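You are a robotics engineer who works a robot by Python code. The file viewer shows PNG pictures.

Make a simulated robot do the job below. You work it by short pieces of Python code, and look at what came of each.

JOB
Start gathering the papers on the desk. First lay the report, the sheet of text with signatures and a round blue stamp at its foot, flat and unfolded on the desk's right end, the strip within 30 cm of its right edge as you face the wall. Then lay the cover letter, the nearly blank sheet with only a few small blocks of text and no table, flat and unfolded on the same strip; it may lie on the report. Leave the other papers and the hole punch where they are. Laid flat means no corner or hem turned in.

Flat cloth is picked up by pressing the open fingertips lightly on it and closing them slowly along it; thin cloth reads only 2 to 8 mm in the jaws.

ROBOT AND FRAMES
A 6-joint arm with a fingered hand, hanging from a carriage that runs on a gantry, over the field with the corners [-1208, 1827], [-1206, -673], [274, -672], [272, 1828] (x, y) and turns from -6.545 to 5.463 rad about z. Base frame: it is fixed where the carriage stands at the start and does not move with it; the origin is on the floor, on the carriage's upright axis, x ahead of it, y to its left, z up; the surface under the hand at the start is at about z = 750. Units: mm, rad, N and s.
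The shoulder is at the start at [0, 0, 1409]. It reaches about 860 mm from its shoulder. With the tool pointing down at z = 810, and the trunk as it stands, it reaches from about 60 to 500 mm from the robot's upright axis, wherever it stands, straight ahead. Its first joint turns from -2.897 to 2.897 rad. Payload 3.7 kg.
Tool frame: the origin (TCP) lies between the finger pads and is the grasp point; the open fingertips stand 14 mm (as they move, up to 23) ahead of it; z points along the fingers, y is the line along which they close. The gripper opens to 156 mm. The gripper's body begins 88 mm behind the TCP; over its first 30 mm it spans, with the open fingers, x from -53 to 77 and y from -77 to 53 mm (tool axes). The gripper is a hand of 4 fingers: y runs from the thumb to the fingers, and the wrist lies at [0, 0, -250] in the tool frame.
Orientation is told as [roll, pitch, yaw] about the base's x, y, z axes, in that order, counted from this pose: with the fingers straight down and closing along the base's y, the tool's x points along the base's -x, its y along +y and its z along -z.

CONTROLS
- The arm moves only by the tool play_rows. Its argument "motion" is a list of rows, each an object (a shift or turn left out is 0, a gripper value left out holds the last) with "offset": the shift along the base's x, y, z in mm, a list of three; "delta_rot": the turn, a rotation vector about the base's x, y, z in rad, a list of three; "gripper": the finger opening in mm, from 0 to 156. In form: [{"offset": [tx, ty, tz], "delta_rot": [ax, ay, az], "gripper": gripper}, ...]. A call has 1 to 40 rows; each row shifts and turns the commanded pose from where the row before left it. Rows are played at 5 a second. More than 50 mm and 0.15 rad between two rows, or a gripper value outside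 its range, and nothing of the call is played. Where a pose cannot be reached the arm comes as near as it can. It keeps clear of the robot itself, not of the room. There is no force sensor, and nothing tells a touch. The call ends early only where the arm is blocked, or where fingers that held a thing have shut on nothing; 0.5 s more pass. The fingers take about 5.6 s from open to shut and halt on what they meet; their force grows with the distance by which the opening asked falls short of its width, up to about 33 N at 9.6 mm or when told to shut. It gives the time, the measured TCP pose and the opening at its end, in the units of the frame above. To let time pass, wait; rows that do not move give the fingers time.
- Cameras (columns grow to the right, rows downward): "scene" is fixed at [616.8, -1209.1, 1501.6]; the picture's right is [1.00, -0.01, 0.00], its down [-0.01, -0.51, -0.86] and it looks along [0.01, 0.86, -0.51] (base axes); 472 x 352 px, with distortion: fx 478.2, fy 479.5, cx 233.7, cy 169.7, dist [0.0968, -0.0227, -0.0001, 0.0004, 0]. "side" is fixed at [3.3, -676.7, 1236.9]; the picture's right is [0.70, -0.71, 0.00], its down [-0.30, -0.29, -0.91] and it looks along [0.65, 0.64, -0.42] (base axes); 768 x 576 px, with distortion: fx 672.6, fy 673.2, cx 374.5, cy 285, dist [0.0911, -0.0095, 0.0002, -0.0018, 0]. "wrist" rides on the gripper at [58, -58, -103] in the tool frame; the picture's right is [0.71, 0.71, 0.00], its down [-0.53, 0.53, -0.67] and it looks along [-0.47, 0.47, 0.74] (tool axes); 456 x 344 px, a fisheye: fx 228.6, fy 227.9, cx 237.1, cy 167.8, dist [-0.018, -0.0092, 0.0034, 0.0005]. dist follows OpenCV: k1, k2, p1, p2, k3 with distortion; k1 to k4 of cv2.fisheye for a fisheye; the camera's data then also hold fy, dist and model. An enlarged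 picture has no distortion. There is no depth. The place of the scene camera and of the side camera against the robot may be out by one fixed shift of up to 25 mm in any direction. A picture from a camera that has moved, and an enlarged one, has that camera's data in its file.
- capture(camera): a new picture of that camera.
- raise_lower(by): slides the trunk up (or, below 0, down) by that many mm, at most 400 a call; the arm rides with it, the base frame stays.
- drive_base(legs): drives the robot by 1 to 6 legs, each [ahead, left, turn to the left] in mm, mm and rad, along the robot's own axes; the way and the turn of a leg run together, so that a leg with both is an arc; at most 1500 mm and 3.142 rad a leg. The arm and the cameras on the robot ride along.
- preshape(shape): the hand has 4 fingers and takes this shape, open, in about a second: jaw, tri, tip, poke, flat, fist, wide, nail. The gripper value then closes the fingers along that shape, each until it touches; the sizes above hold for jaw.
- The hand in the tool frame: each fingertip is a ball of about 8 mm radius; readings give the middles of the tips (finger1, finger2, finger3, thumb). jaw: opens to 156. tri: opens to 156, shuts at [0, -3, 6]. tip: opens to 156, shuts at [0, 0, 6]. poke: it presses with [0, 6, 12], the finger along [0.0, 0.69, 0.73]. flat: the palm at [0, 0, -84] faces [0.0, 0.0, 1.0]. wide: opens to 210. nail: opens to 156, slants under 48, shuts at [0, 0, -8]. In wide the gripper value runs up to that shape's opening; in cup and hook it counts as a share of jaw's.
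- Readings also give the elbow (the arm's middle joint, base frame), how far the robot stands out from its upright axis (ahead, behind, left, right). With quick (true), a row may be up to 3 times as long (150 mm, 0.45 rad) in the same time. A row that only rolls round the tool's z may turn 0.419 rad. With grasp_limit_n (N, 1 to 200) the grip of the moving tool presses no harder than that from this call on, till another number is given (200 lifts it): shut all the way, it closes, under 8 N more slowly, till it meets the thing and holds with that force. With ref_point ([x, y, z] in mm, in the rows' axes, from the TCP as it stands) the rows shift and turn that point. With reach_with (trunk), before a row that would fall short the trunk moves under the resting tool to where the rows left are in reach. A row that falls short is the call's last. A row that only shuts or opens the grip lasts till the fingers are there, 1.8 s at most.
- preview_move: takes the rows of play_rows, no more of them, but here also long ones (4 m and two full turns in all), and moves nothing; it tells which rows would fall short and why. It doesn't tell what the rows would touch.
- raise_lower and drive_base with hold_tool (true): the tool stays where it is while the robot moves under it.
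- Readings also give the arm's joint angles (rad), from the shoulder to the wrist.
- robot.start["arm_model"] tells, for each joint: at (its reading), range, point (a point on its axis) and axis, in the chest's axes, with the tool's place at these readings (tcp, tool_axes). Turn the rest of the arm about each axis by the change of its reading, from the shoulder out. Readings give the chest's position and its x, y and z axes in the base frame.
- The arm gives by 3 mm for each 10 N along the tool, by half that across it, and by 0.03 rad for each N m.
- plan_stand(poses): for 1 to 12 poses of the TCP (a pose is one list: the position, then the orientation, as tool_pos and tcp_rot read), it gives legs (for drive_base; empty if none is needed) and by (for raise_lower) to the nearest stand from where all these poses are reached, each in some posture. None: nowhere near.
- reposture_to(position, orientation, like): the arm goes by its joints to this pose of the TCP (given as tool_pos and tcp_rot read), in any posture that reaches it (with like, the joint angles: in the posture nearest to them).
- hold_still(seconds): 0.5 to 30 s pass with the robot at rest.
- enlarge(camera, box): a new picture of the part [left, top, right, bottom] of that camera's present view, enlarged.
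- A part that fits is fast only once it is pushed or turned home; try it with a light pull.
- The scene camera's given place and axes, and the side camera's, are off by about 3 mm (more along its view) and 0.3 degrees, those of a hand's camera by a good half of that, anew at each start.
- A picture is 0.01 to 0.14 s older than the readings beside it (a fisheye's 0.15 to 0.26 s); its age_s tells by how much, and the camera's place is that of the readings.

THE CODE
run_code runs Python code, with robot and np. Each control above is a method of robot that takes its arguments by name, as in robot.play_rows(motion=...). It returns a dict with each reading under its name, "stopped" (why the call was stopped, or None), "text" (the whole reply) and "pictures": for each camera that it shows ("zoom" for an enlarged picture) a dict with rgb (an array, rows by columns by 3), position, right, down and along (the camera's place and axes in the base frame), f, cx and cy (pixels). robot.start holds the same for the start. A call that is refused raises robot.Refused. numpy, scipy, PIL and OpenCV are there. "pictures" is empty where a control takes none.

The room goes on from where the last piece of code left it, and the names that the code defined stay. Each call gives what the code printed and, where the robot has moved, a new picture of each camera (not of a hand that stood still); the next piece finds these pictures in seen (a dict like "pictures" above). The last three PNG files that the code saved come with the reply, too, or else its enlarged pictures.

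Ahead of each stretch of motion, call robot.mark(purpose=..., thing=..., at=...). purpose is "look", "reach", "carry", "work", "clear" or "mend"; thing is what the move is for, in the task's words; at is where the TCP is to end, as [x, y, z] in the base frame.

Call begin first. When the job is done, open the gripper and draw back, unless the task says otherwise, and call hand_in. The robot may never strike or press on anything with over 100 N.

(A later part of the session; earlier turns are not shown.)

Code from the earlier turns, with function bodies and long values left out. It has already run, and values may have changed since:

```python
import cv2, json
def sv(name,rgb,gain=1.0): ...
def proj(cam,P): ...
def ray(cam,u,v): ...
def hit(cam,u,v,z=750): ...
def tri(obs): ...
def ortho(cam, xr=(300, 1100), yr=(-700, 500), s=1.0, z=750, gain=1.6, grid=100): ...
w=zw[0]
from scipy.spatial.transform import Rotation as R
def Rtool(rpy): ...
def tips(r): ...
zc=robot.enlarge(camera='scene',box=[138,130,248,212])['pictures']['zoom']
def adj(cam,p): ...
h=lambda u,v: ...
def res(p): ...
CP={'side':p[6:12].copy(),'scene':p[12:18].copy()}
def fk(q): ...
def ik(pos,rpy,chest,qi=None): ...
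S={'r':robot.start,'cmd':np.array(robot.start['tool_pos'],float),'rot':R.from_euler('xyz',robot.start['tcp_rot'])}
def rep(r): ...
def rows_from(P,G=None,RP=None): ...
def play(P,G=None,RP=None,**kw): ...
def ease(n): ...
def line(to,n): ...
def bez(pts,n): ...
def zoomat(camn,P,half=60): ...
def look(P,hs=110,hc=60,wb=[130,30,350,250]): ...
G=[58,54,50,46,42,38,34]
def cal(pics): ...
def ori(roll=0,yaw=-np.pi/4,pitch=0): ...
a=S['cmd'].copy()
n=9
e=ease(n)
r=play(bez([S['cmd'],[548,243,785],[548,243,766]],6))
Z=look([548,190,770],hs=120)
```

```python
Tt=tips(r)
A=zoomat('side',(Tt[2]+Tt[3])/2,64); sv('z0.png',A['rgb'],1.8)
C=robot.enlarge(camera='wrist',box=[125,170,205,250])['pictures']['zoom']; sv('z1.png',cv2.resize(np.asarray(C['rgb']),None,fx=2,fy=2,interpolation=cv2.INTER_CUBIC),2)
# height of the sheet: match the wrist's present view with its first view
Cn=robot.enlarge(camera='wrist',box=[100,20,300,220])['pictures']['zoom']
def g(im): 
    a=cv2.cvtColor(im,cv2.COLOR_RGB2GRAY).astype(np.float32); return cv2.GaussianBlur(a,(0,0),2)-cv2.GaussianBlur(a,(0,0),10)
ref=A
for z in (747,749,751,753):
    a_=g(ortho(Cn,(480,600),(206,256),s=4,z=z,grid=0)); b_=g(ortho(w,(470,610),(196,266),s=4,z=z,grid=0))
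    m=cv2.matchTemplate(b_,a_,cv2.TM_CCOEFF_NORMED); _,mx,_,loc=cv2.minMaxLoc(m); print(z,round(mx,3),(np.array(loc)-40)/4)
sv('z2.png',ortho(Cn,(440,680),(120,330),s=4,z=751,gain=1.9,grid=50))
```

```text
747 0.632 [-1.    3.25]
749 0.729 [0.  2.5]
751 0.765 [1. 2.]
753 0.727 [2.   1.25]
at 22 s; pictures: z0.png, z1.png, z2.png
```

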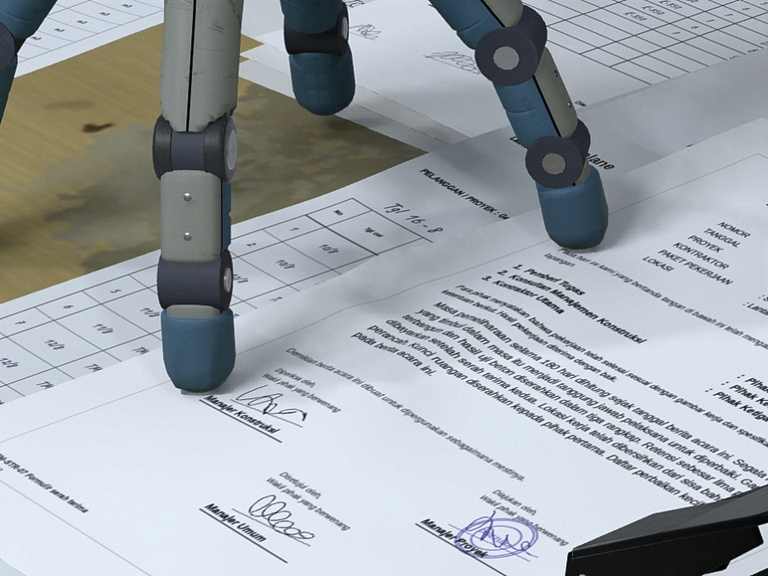

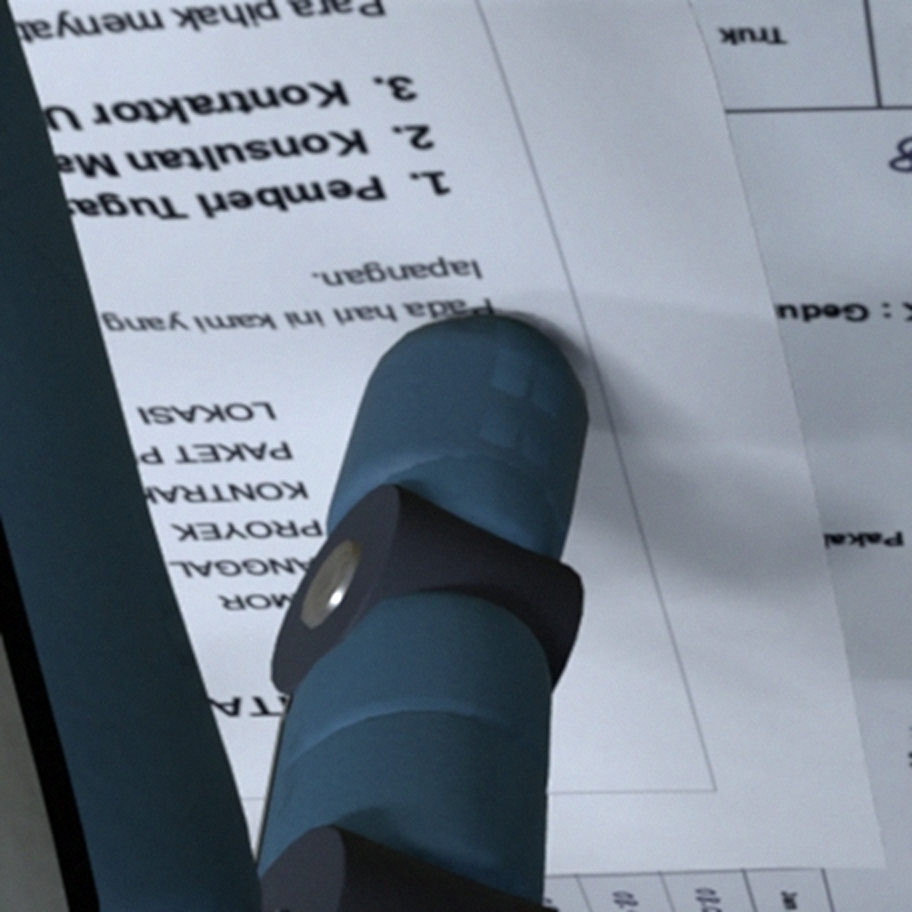

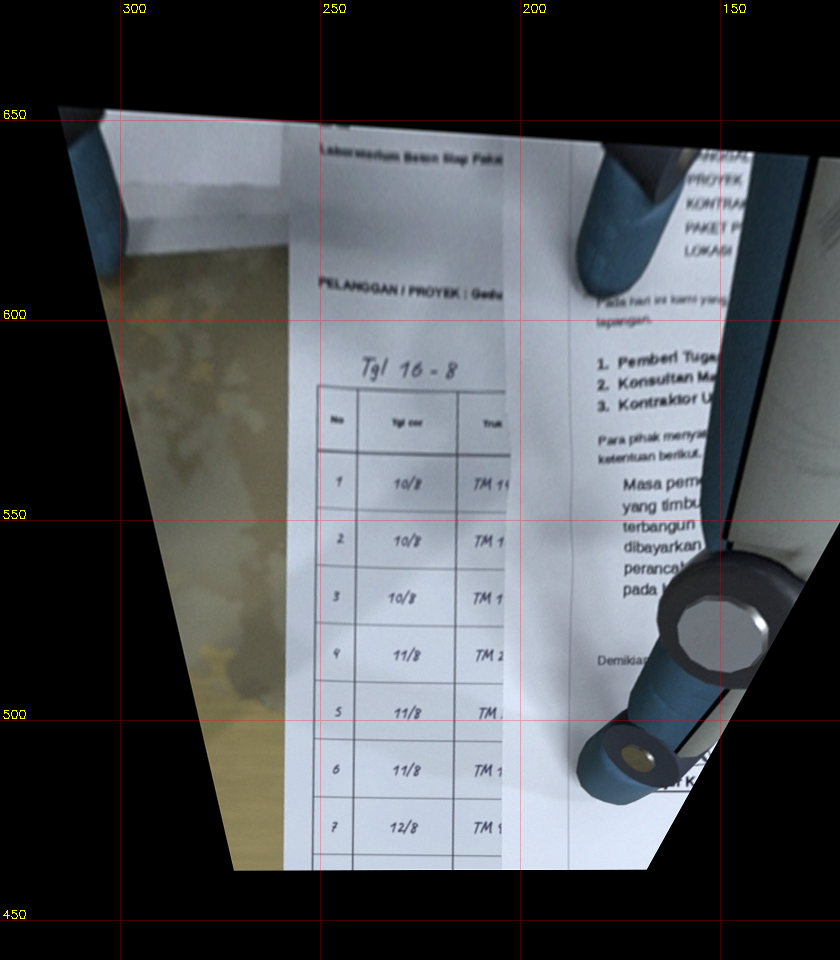

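```python
robot.mark(purpose='work',thing='report',at=[548,243,765])
n=9; G=np.linspace(156,116,n+1)[1:]
P=[[548,243,z] for z in np.r_[765.3,np.linspace(764.8,764.0,n-1)]]
r=play(P,G=G)
print(tips(r))
Z=look([548,170,770],hs=130,wb=[100,20,330,250])
```

```text
t 26.8 stopped None pos [547.3, 242.8, 766.1] rot [0.027, 0.027, -0.783] w 69.3 cmd [548. 243. 764.]
  tips [[36.9, -0.2, 5.0], [-0.2, 37.4, 5.0], [-41.5, 1.2, 5.3], [0.9, -41.8, 6.1]] chest [259.5, -100.0, 1408.1] q [-0.85, 0.506, 0.0, 0.761, -0.077, -1.236, 0.131]
[[521.013 268.869 762.094]
 [573.833 269.33  762.108]
 [577.551 214.588 759.716]
 [517.165 214.072 758.901]]
at 27 s; pictures: scene, wrist, side, z0.png, z1.png, z2.png
```

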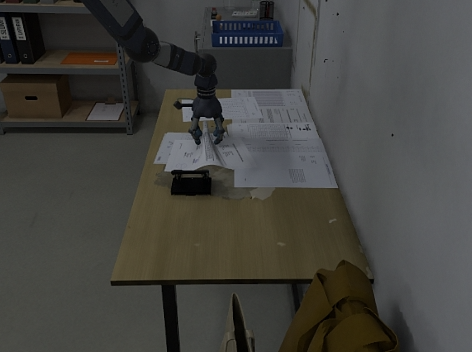

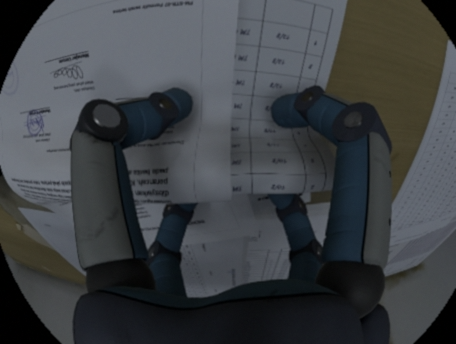

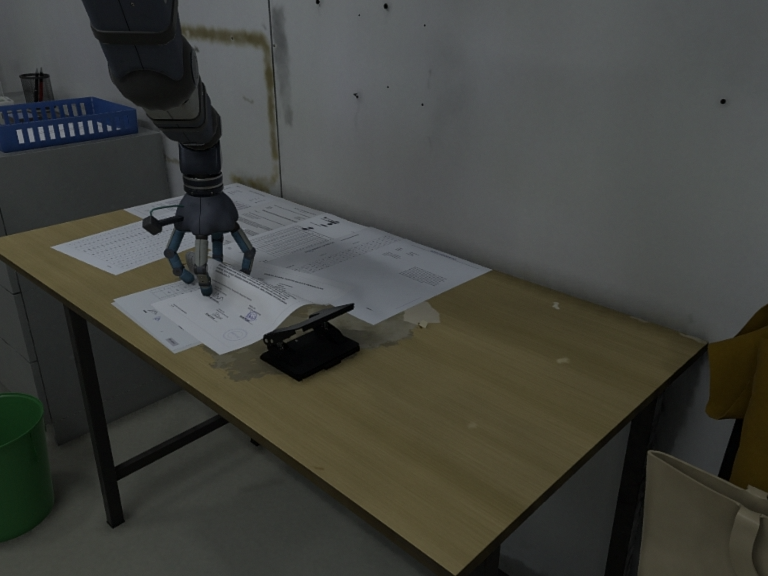

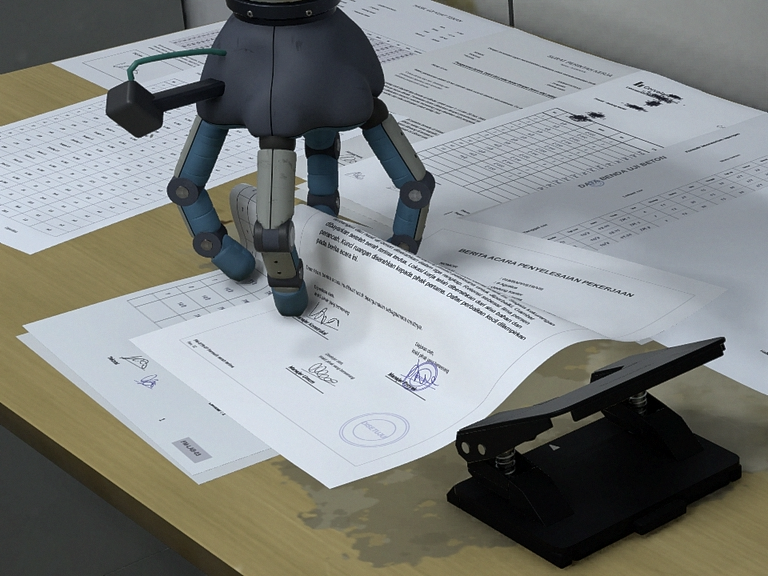

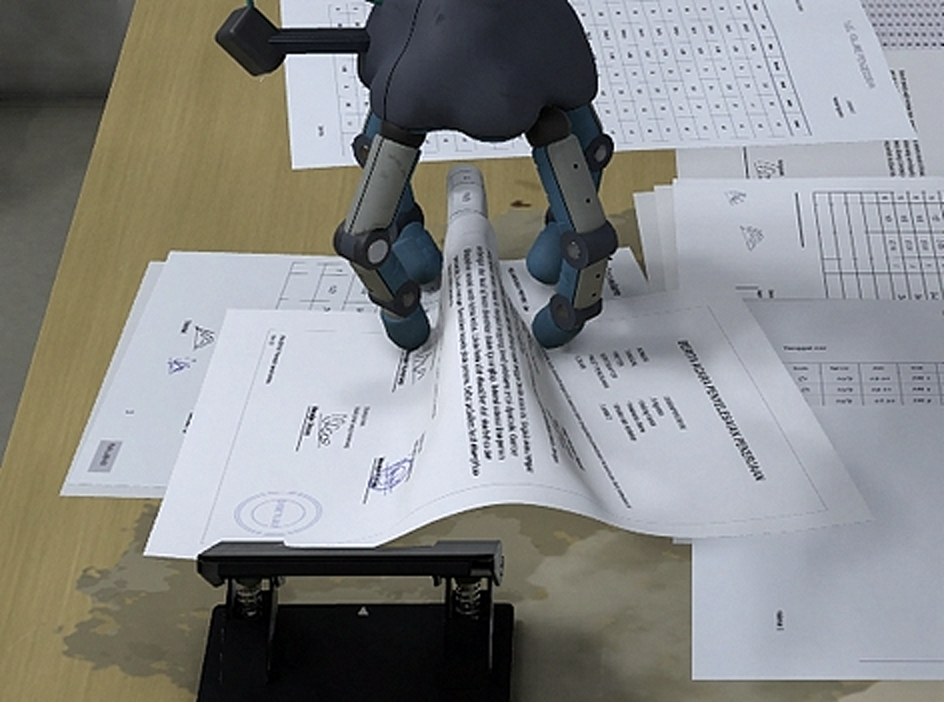

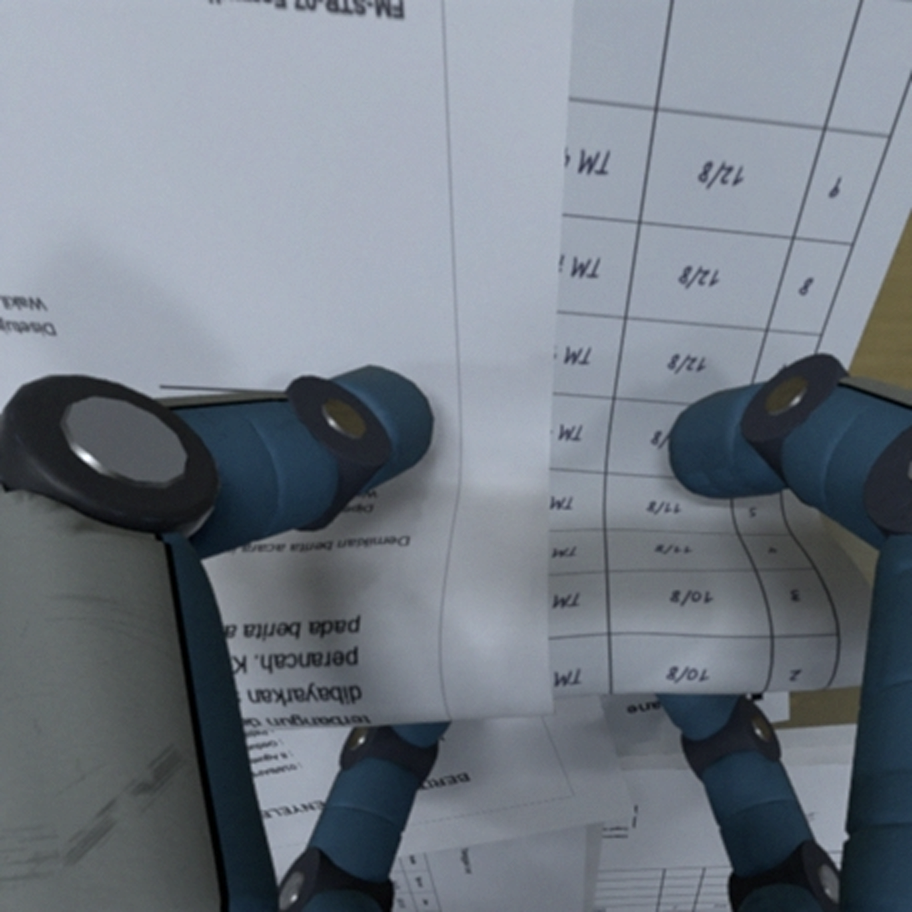

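```python
B=zoomat('scene',[560,150,750],66); sv('z0.png',ortho(B,(340,760),(-100,360),s=2.2,z=751,gain=1.6,grid=50))
A=zoomat('side',[560,150,750],170); sv('z1.png',ortho(A,(340,760),(-100,360),s=2.2,z=751,gain=1.6,grid=50))
B2=zoomat('scene',[610,150,750],40); sv('z2.png',cv2.resize(np.asarray(B2['rgb']),None,fx=2.5,fy=2.5,interpolation=cv2.INTER_CUBIC),1.7)
print(r['text'])
```

```text
clock: 26.8
tool_pos: [547.3, 242.8, 766.1]
tcp_rot: [0.027, 0.027, -0.783]
gripper_width: 69.3
shape: jaw
fingertips: [[36.9, -0.2, 5.0], [-0.2, 37.4, 5.0], [-41.5, 1.2, 5.3], [0.9, -41.8, 6.1]]
joint angles: [-0.85, 0.506, 0.0, 0.761, -0.077, -1.236, 0.131]
elbow: [390.3, 46.8, 1130.2]
joints allow a turn about the tool's z of: [2.793, -3.142]
trunk travel left (down, up): [-475.0, 204.0]
robot x, y, heading: [261.1, -101.8, -0.003]
stands out: [348.0, 94.0, 402.0, 94.0]
chest position: [259.5, -100.0, 1408.1]
chest axes: [[1.0, -0.0046, 0.0001], [0.0046, 1.0, 0.0], [-0.0001, 0.0, 1.0]]
at 27 s; pictures: z0.png, z1.png, z2.png
```

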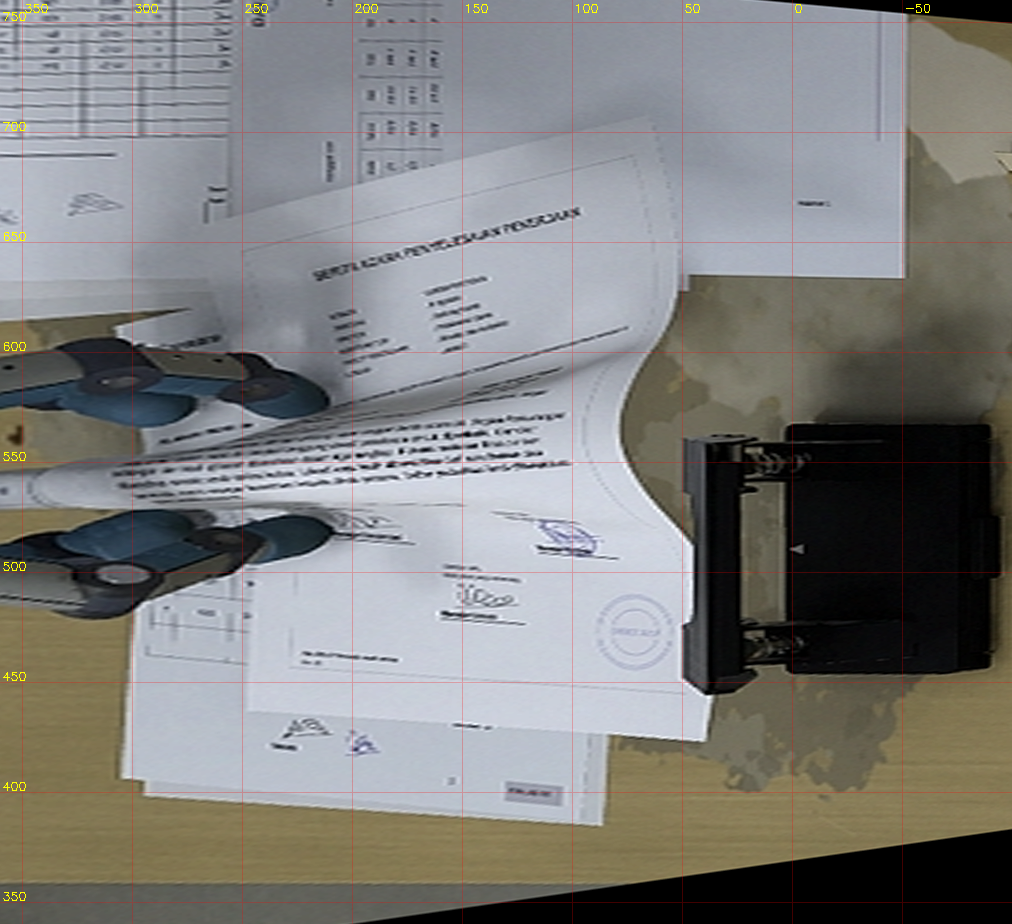

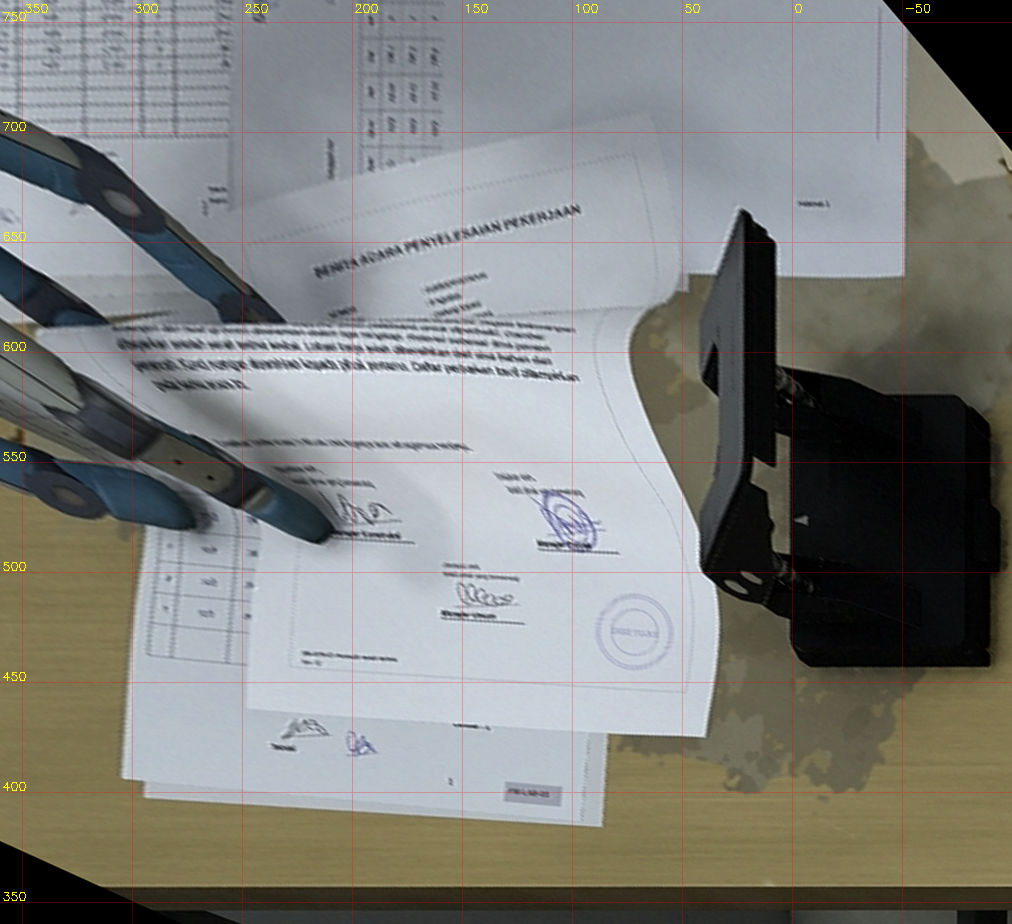

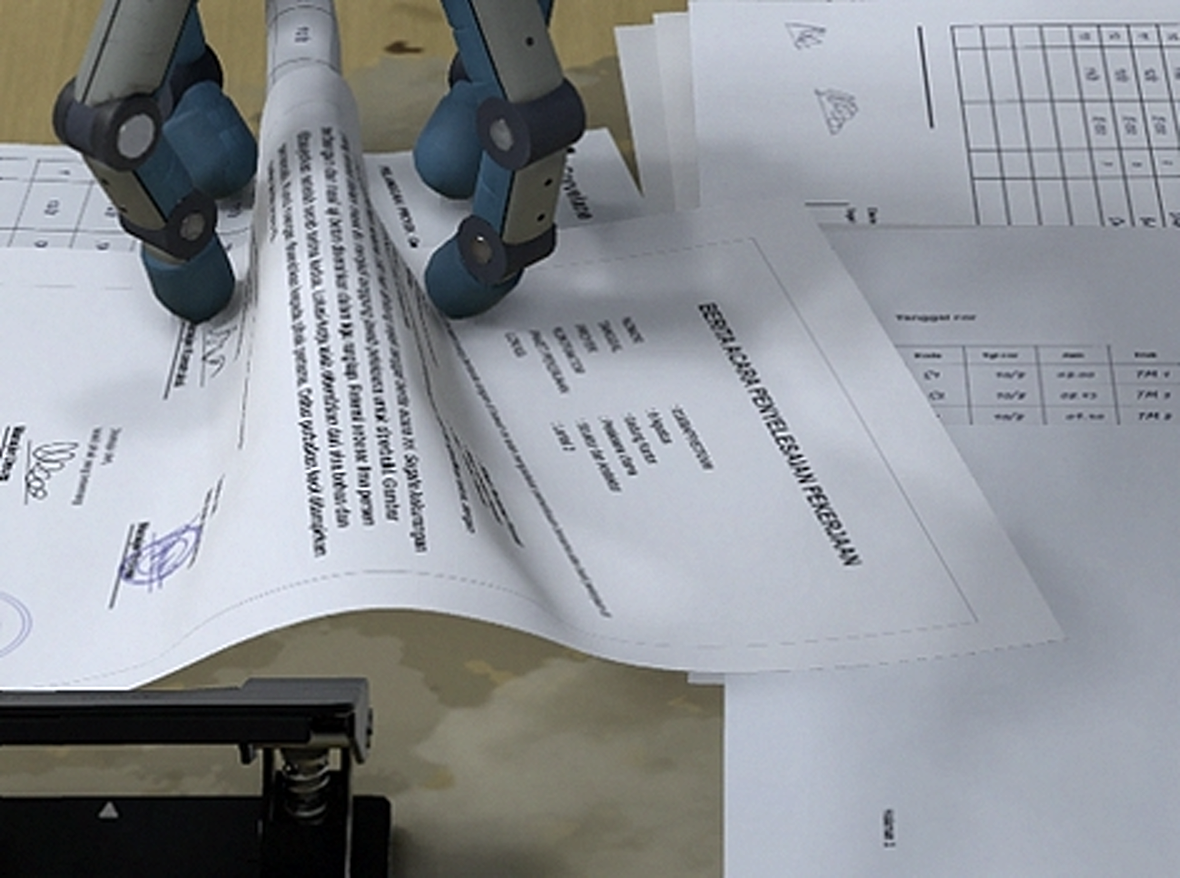

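```python
robot.mark(purpose='mend',thing='other papers',at=[548,250,766])
n=12; a=S['cmd'].copy()
P=[a+(np.array([548,250,765.3])-a)*t for t in np.arange(1,n+1)/n]
r=play(P,G=152)
print(tips(r))
def top(xr=(340,760),yr=(-100,360),c=[560,150,750],s=2.2,hc=66,hs=170):
    B=zoomat('scene',c,hc); sv('z0.png',ortho(B,xr,yr,s=s,z=751,gain=1.6,grid=50))
    A=zoomat('side',c,hs); sv('z1.png',A['rgb'],1.7)
top()
```

```text
t 30.4 stopped None pos [547.8, 248.9, 766.7] rot [0.027, 0.027, -0.783] w 134.0 cmd [548.  250.  765.3]
  tips [[73.2, 0.4, 5.9], [-0.4, 73.6, 6.1], [-76.8, -1.0, 6.2], [-0.8, -76.5, 6.0]] chest [259.5, -100.0, 1408.2] q [-0.86, 0.532, 0.0, 0.716, -0.072, -1.216, 0.134]
[[496.216 301.026 762.791]
 [600.02  300.962 762.58 ]
 [601.51  194.273 758.404]
 [494.383 194.401 758.618]]
at 30 s; pictures: scene, wrist, side, z0.png, z1.png
```

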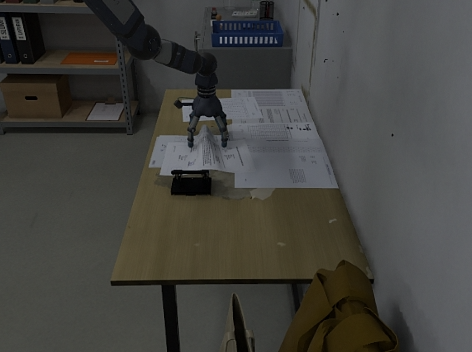

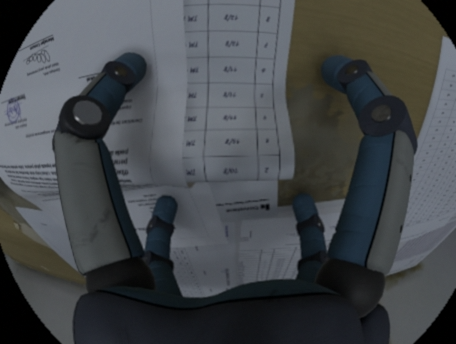

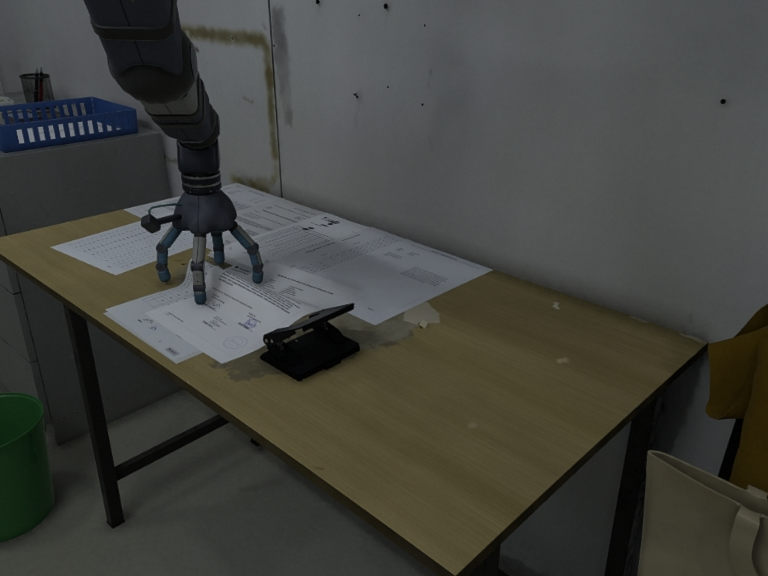

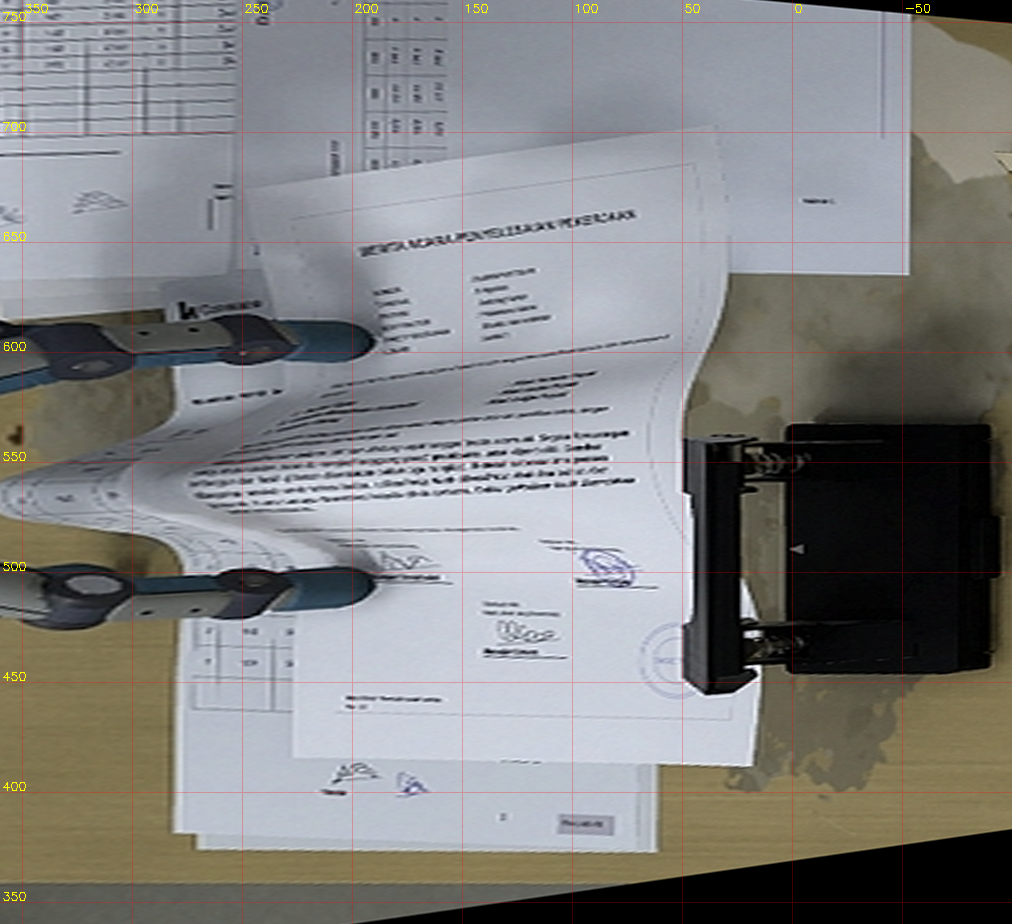

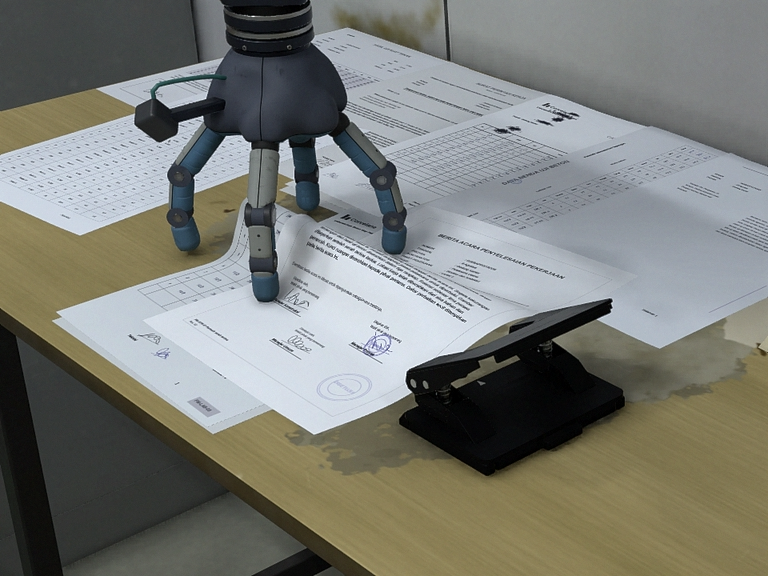

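```python
n=5; a=S['cmd'].copy()
P=[a+(np.array([548,246,765.5])-a)*t for t in np.arange(1,n+1)/n]
r=play(P,G=156)
print(tips(r)); top()
```

```text
t 32.3 stopped None pos [547.4, 244.4, 766.9] rot [0.028, 0.029, -0.782] w 154.5 cmd [548.  246.  765.5]
  tips [[85.6, -0.3, 6.0], [-0.2, 85.8, 6.9], [-84.9, 0.9, 6.1], [-0.3, -85.7, 6.1]] chest [259.4, -100.0, 1408.1] q [-0.85, 0.515, 0.0, 0.749, -0.082, -1.232, 0.136]
[[486.475 304.726 763.379]
 [608.025 305.34  762.401]
 [608.241 185.48  758.368]
 [487.189 183.703 758.398]]
at 32 s; pictures: scene, wrist, side, z0.png, z1.png
```

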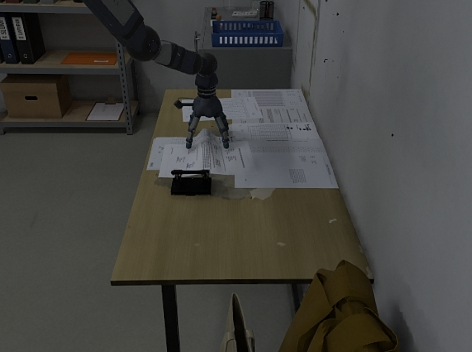

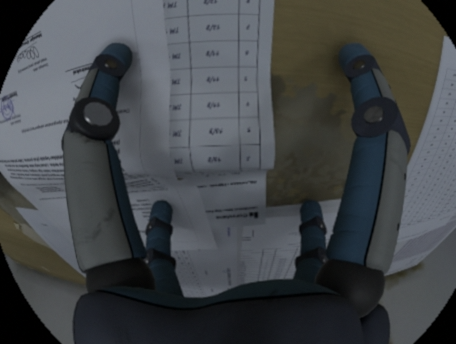

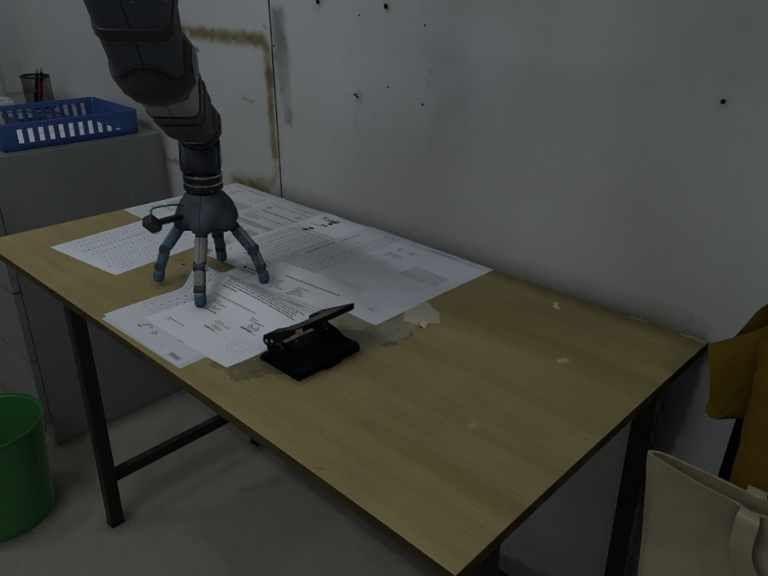

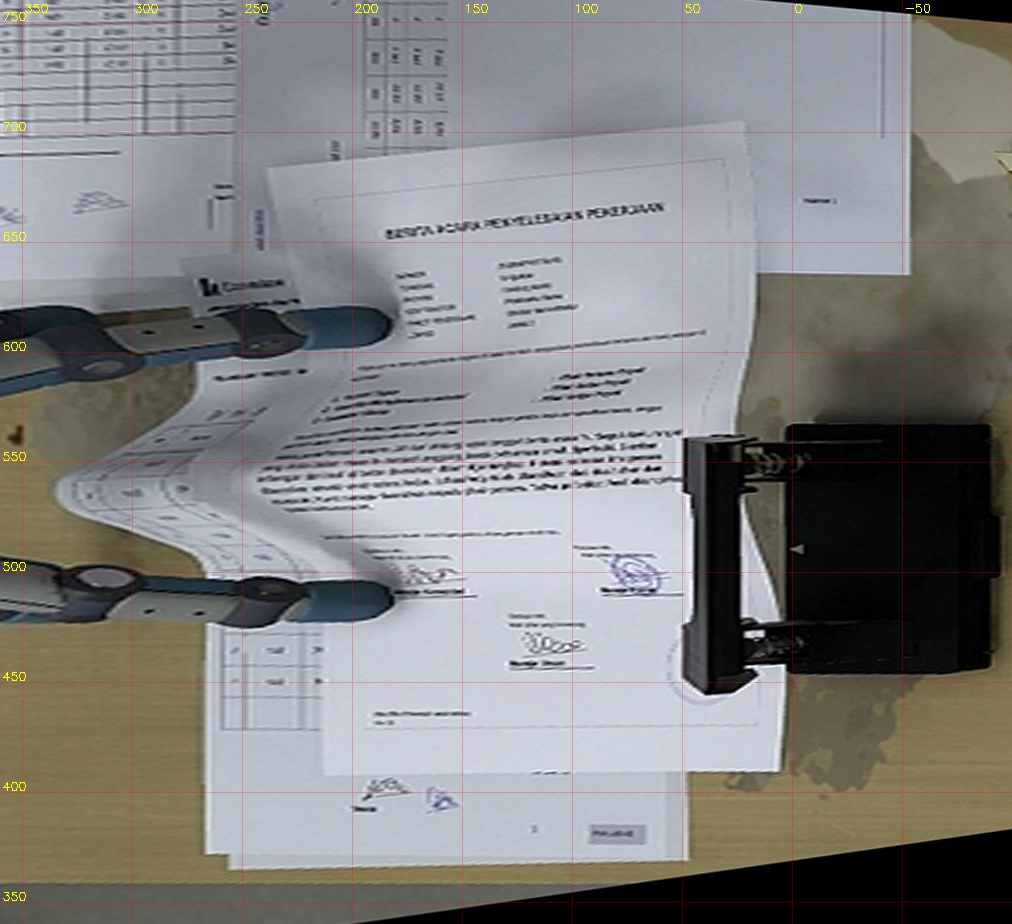

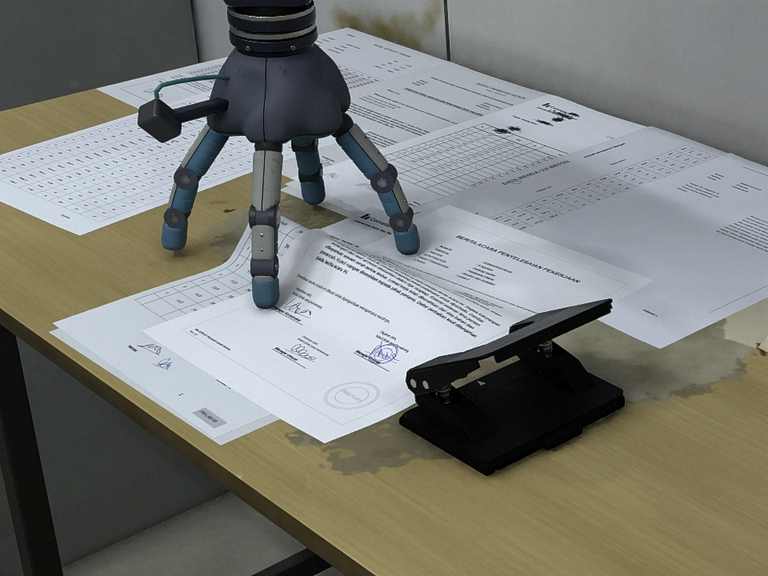

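```python
robot.mark(purpose='reach',thing='report',at=[548,66,766])
a=S['cmd'].copy(); n=10
r=play(bez([a,a+[0,0,55],[548,200,820],[548,120,815]],n),G=[156,156,156]+[104]*7)
print(tips(r)); top()
```

```text
t 34.8 stopped None pos [546.5, 117.6, 814.8] rot [0.035, 0.031, -0.784] w 104.3 cmd [548. 120. 815.]
  tips [[60.1, 0.1, 5.9], [0.9, 60.0, 5.6], [-59.1, -0.2, 6.4], [-0.2, -60.0, 6.3]] chest [259.5, -99.9, 1408.2] q [-0.421, 0.323, 0.0, 1.264, -1.433, -1.529, 1.063]
[[504.051 160.363 810.773]
 [588.266 160.91  811.333]
 [588.205  76.046 806.568]
 [504.272  75.339 806.402]]
at 35 s; pictures: scene, wrist, side, z0.png, z1.png
```

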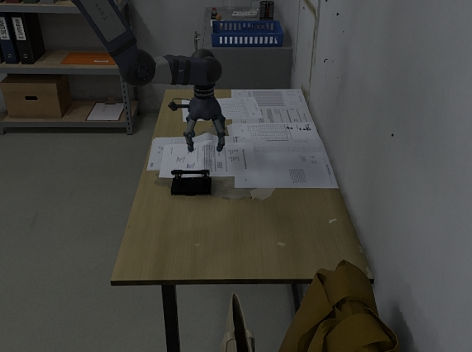

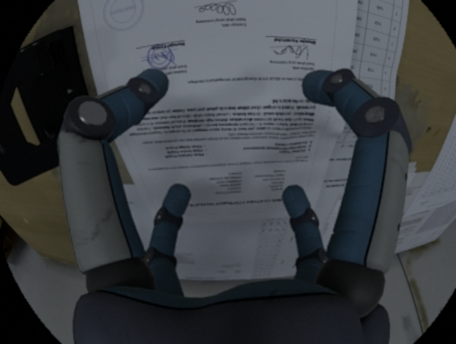

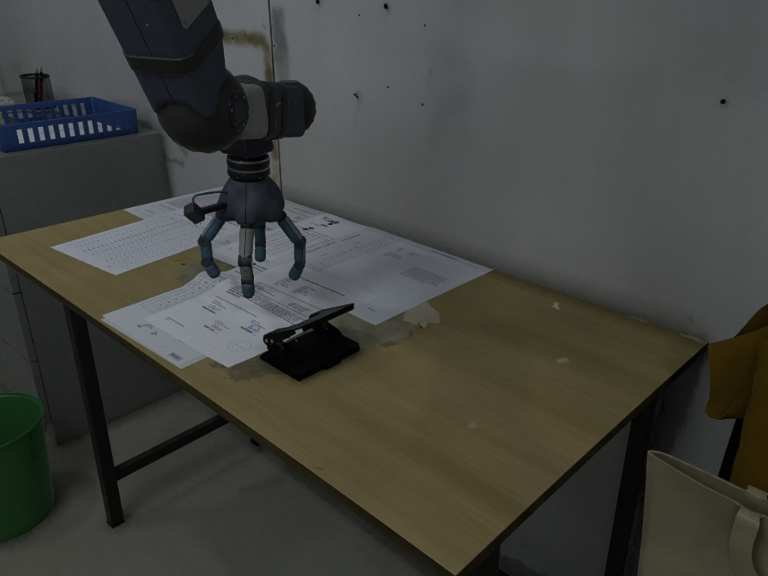

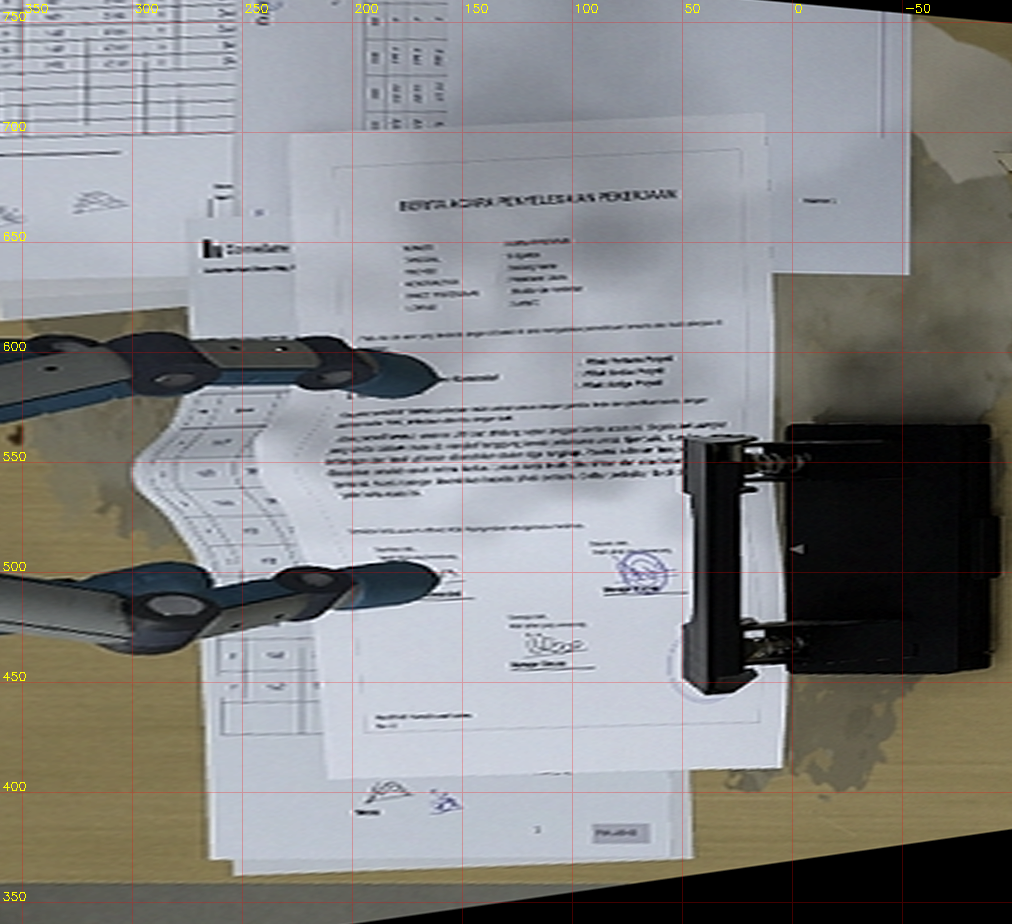

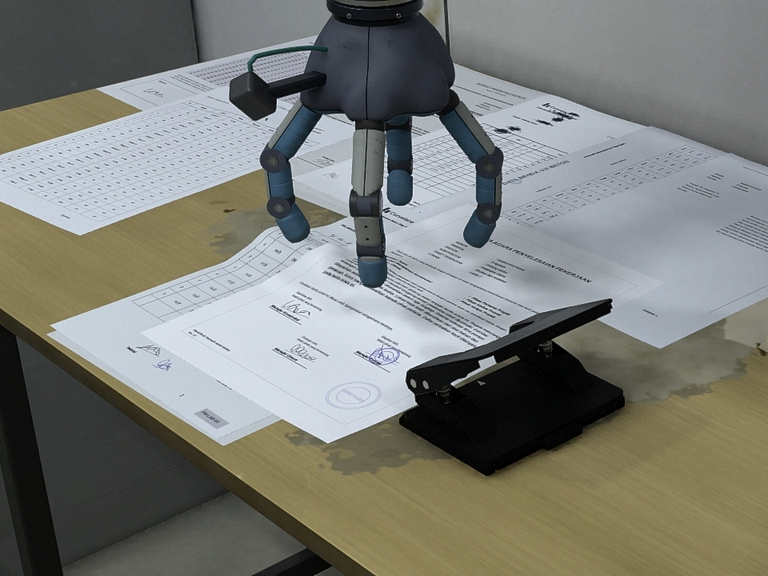

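```python
A=zoomat('side',[545,235,755],50); sv('z0.png',A['rgb'],1.7)
Cw=robot.enlarge(camera='wrist',box=[40,10,420,290])['pictures']['zoom']
sv('z1.png',ortho(seen['wrist'],(380,740),(-100,320),s=2.3,z=751,gain=2.0,grid=50))
B=zoomat('scene',[545,200,755],36); sv('z2.png',cv2.resize(np.asarray(B['rgb']),None,fx=2,fy=2,interpolation=cv2.INTER_CUBIC),1.6)
print(robot.preview_move(motion=[{'offset':[0,-11,-10]}]*5)['text'])
```

```text
every row is in reach
fingertips at the last pose, as now bent (base frame): [[505.0, 107.0, 761.0], [590.0, 107.0, 761.0], [589.0, 23.0, 757.0], [505.0, 23.0, 756.0]]
at 35 s; pictures: scene, wrist, side, z0.png, z1.png, z2.png
```

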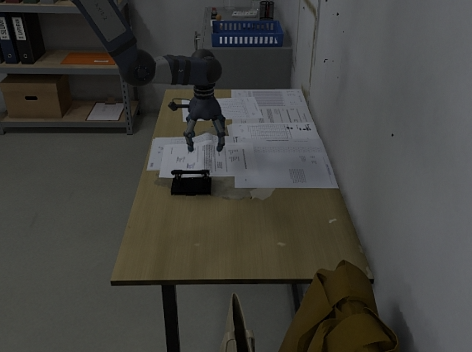

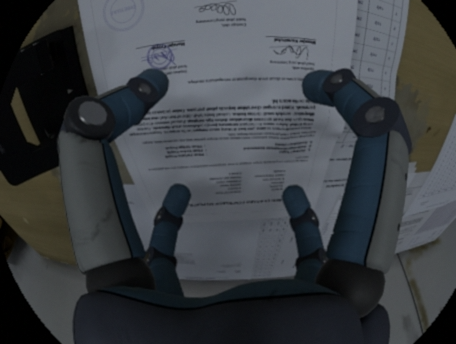

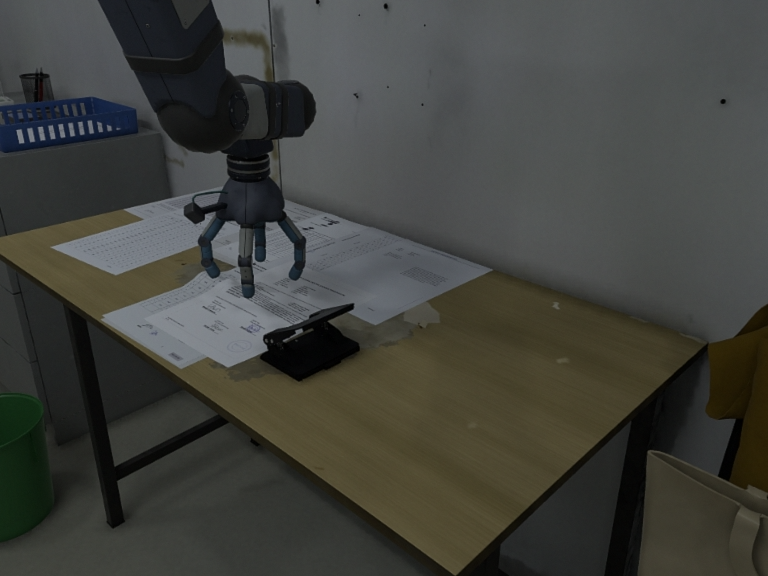

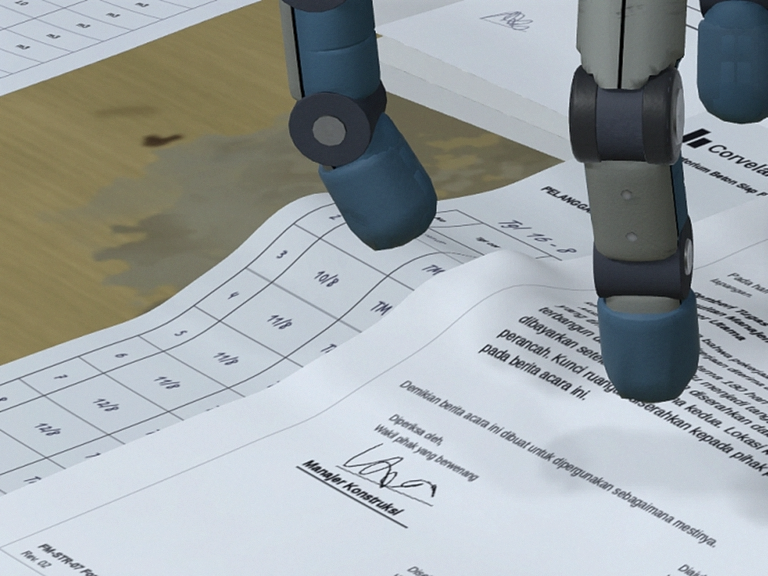

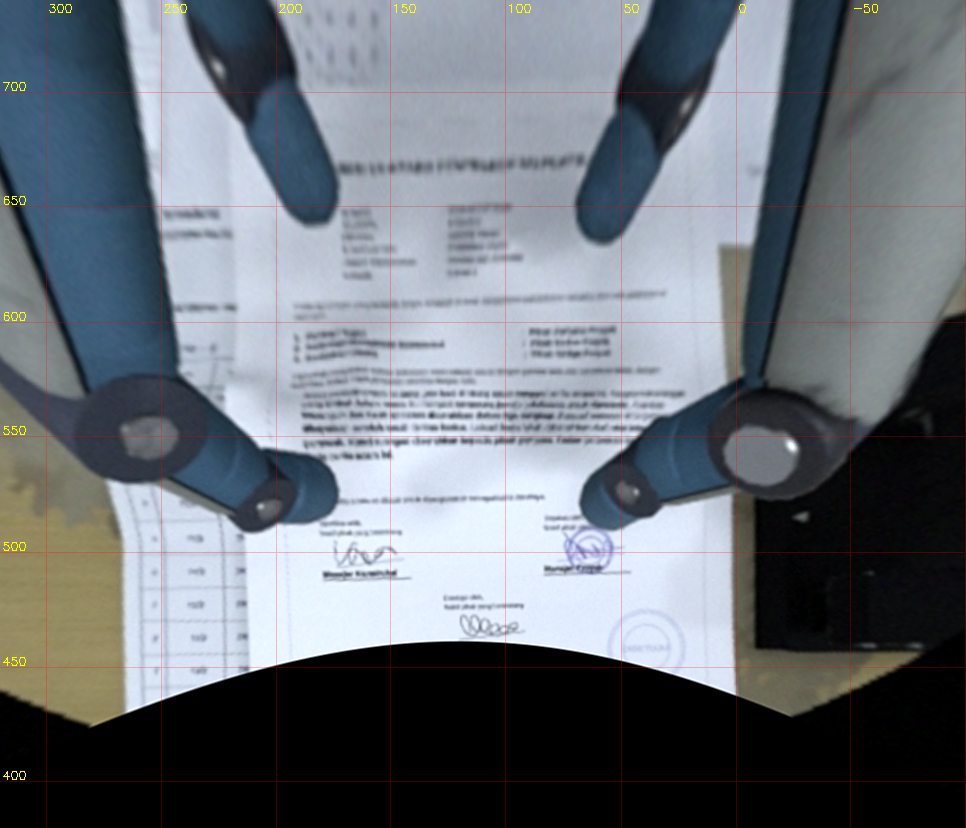

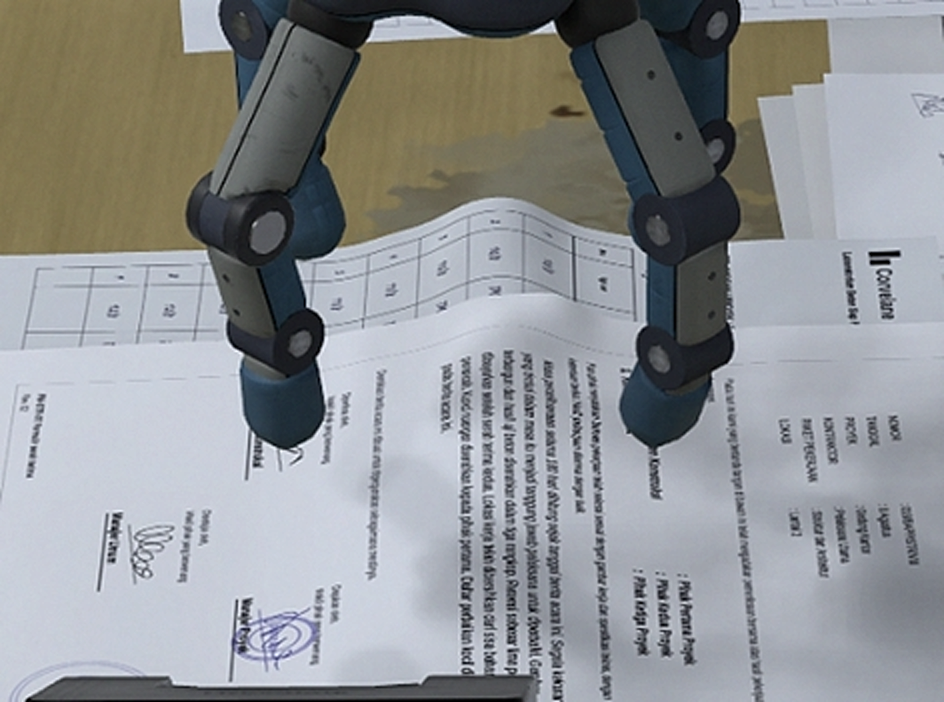

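```python
ch=np.array(S['r']['chest position'])
for dz in (0,40,70):
  for roll in (0.045,0.09):
    for pos in ([552,62,768],[552,45,767],[552,28,766]):
        q,e=ik(pos,ori(roll),ch+[0,0,dz],qi=[-.5,.2,1.3,-.2,-1.4,0]); print(dz,roll,pos,q.round(2),round(e,2))
```

```text
0 0.045 [552, 62, 768] [-0.39  0.11  1.38 -0.39 -1.46 -0.  ] 0.0
0 0.045 [552, 45, 767] [-0.34  0.09  1.4  -0.42 -1.47 -0.03] 0.0
0 0.045 [552, 28, 766] [-0.28  0.07  1.42 -0.43 -1.47 -0.07] 0.0
0 0.09 [552, 62, 768] [-0.31  0.11  1.37 -0.63 -1.42  0.15] 0.0
0 0.09 [552, 45, 767] [-0.25  0.1   1.38 -0.66 -1.43  0.13] 0.0
0 0.09 [552, 28, 766] [-0.2   0.08  1.4  -0.69 -1.43  0.09] 0.0
40 0.045 [552, 62, 768] [-0.44  0.14  1.19 -0.15 -1.3  -0.2 ] 0.0
40 0.045 [552, 45, 767] [-0.39  0.11  1.22 -0.16 -1.31 -0.24] 0.0
40 0.045 [552, 28, 766] [-0.34  0.09  1.24 -0.17 -1.31 -0.28] 0.0
40 0.09 [552, 62, 768] [-0.38  0.13  1.2  -0.29 -1.28 -0.12] 0.0
40 0.09 [552, 45, 767] [-0.33  0.11  1.22 -0.3  -1.28 -0.16] 0.0
40 0.09 [552, 28, 766] [-0.27  0.09  1.24 -0.31 -1.29 -0.21] 0.0
70 0.045 [552, 62, 768] [-0.45  0.18  1.   -0.1  -1.16 -0.24] 0.0
70 0.045 [552, 45, 767] [-0.4   0.16  1.03 -0.11 -1.17 -0.28] 0.0
70 0.045 [552, 28, 766] [-0.35  0.14  1.05 -0.11 -1.17 -0.33] 0.0
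70 0.09 [552, 62, 768] [-0.4   0.17  1.01 -0.2  -1.14 -0.2 ] 0.0
70 0.09 [552, 45, 767] [-0.35  0.15  1.04 -0.21 -1.15 -0.25] 0.0
70 0.09 [552, 28, 766] [-0.3   0.13  1.06 -0.21 -1.15 -0.29] 0.0
at 35 s; pictures: none, as the robot has not moved
```

```python
a=S['cmd'].copy(); n=11; e=ease(n)
robot.mark(purpose='reach',thing='report',at=[552,63,766])
r=play(bez([a,[551,75,790],[552,63,782],[552,63,765.3]],n),G=104,RP=[ori(0.045+0.035*t**2) for t in e],grasp_limit_n=8)
print(tips(r)); Z=look([552,50,770],hs=110,wb=[100,20,330,250])
```

```text
t 37.3 stopped None pos [551.9, 61.4, 767.7] rot [0.057, 0.052, -0.781] w 103.9 cmd [552.   63.  765.3]
  tips [[60.1, 0.1, 5.9], [0.9, 60.0, 5.6], [-59.6, 0.3, 5.5], [0.1, -60.2, 5.6]] chest [259.6, -99.9, 1408.3] q [-0.339, 0.103, 0.0, 1.381, -0.552, -1.435, 0.094]
[[509.364 104.178 764.947]
 [593.577 104.882 765.577]
 [594.401  20.134 759.136]
 [509.409  19.342 758.697]]
at 37 s; pictures: scene, wrist, side, z0.png, z1.png, z2.png
```

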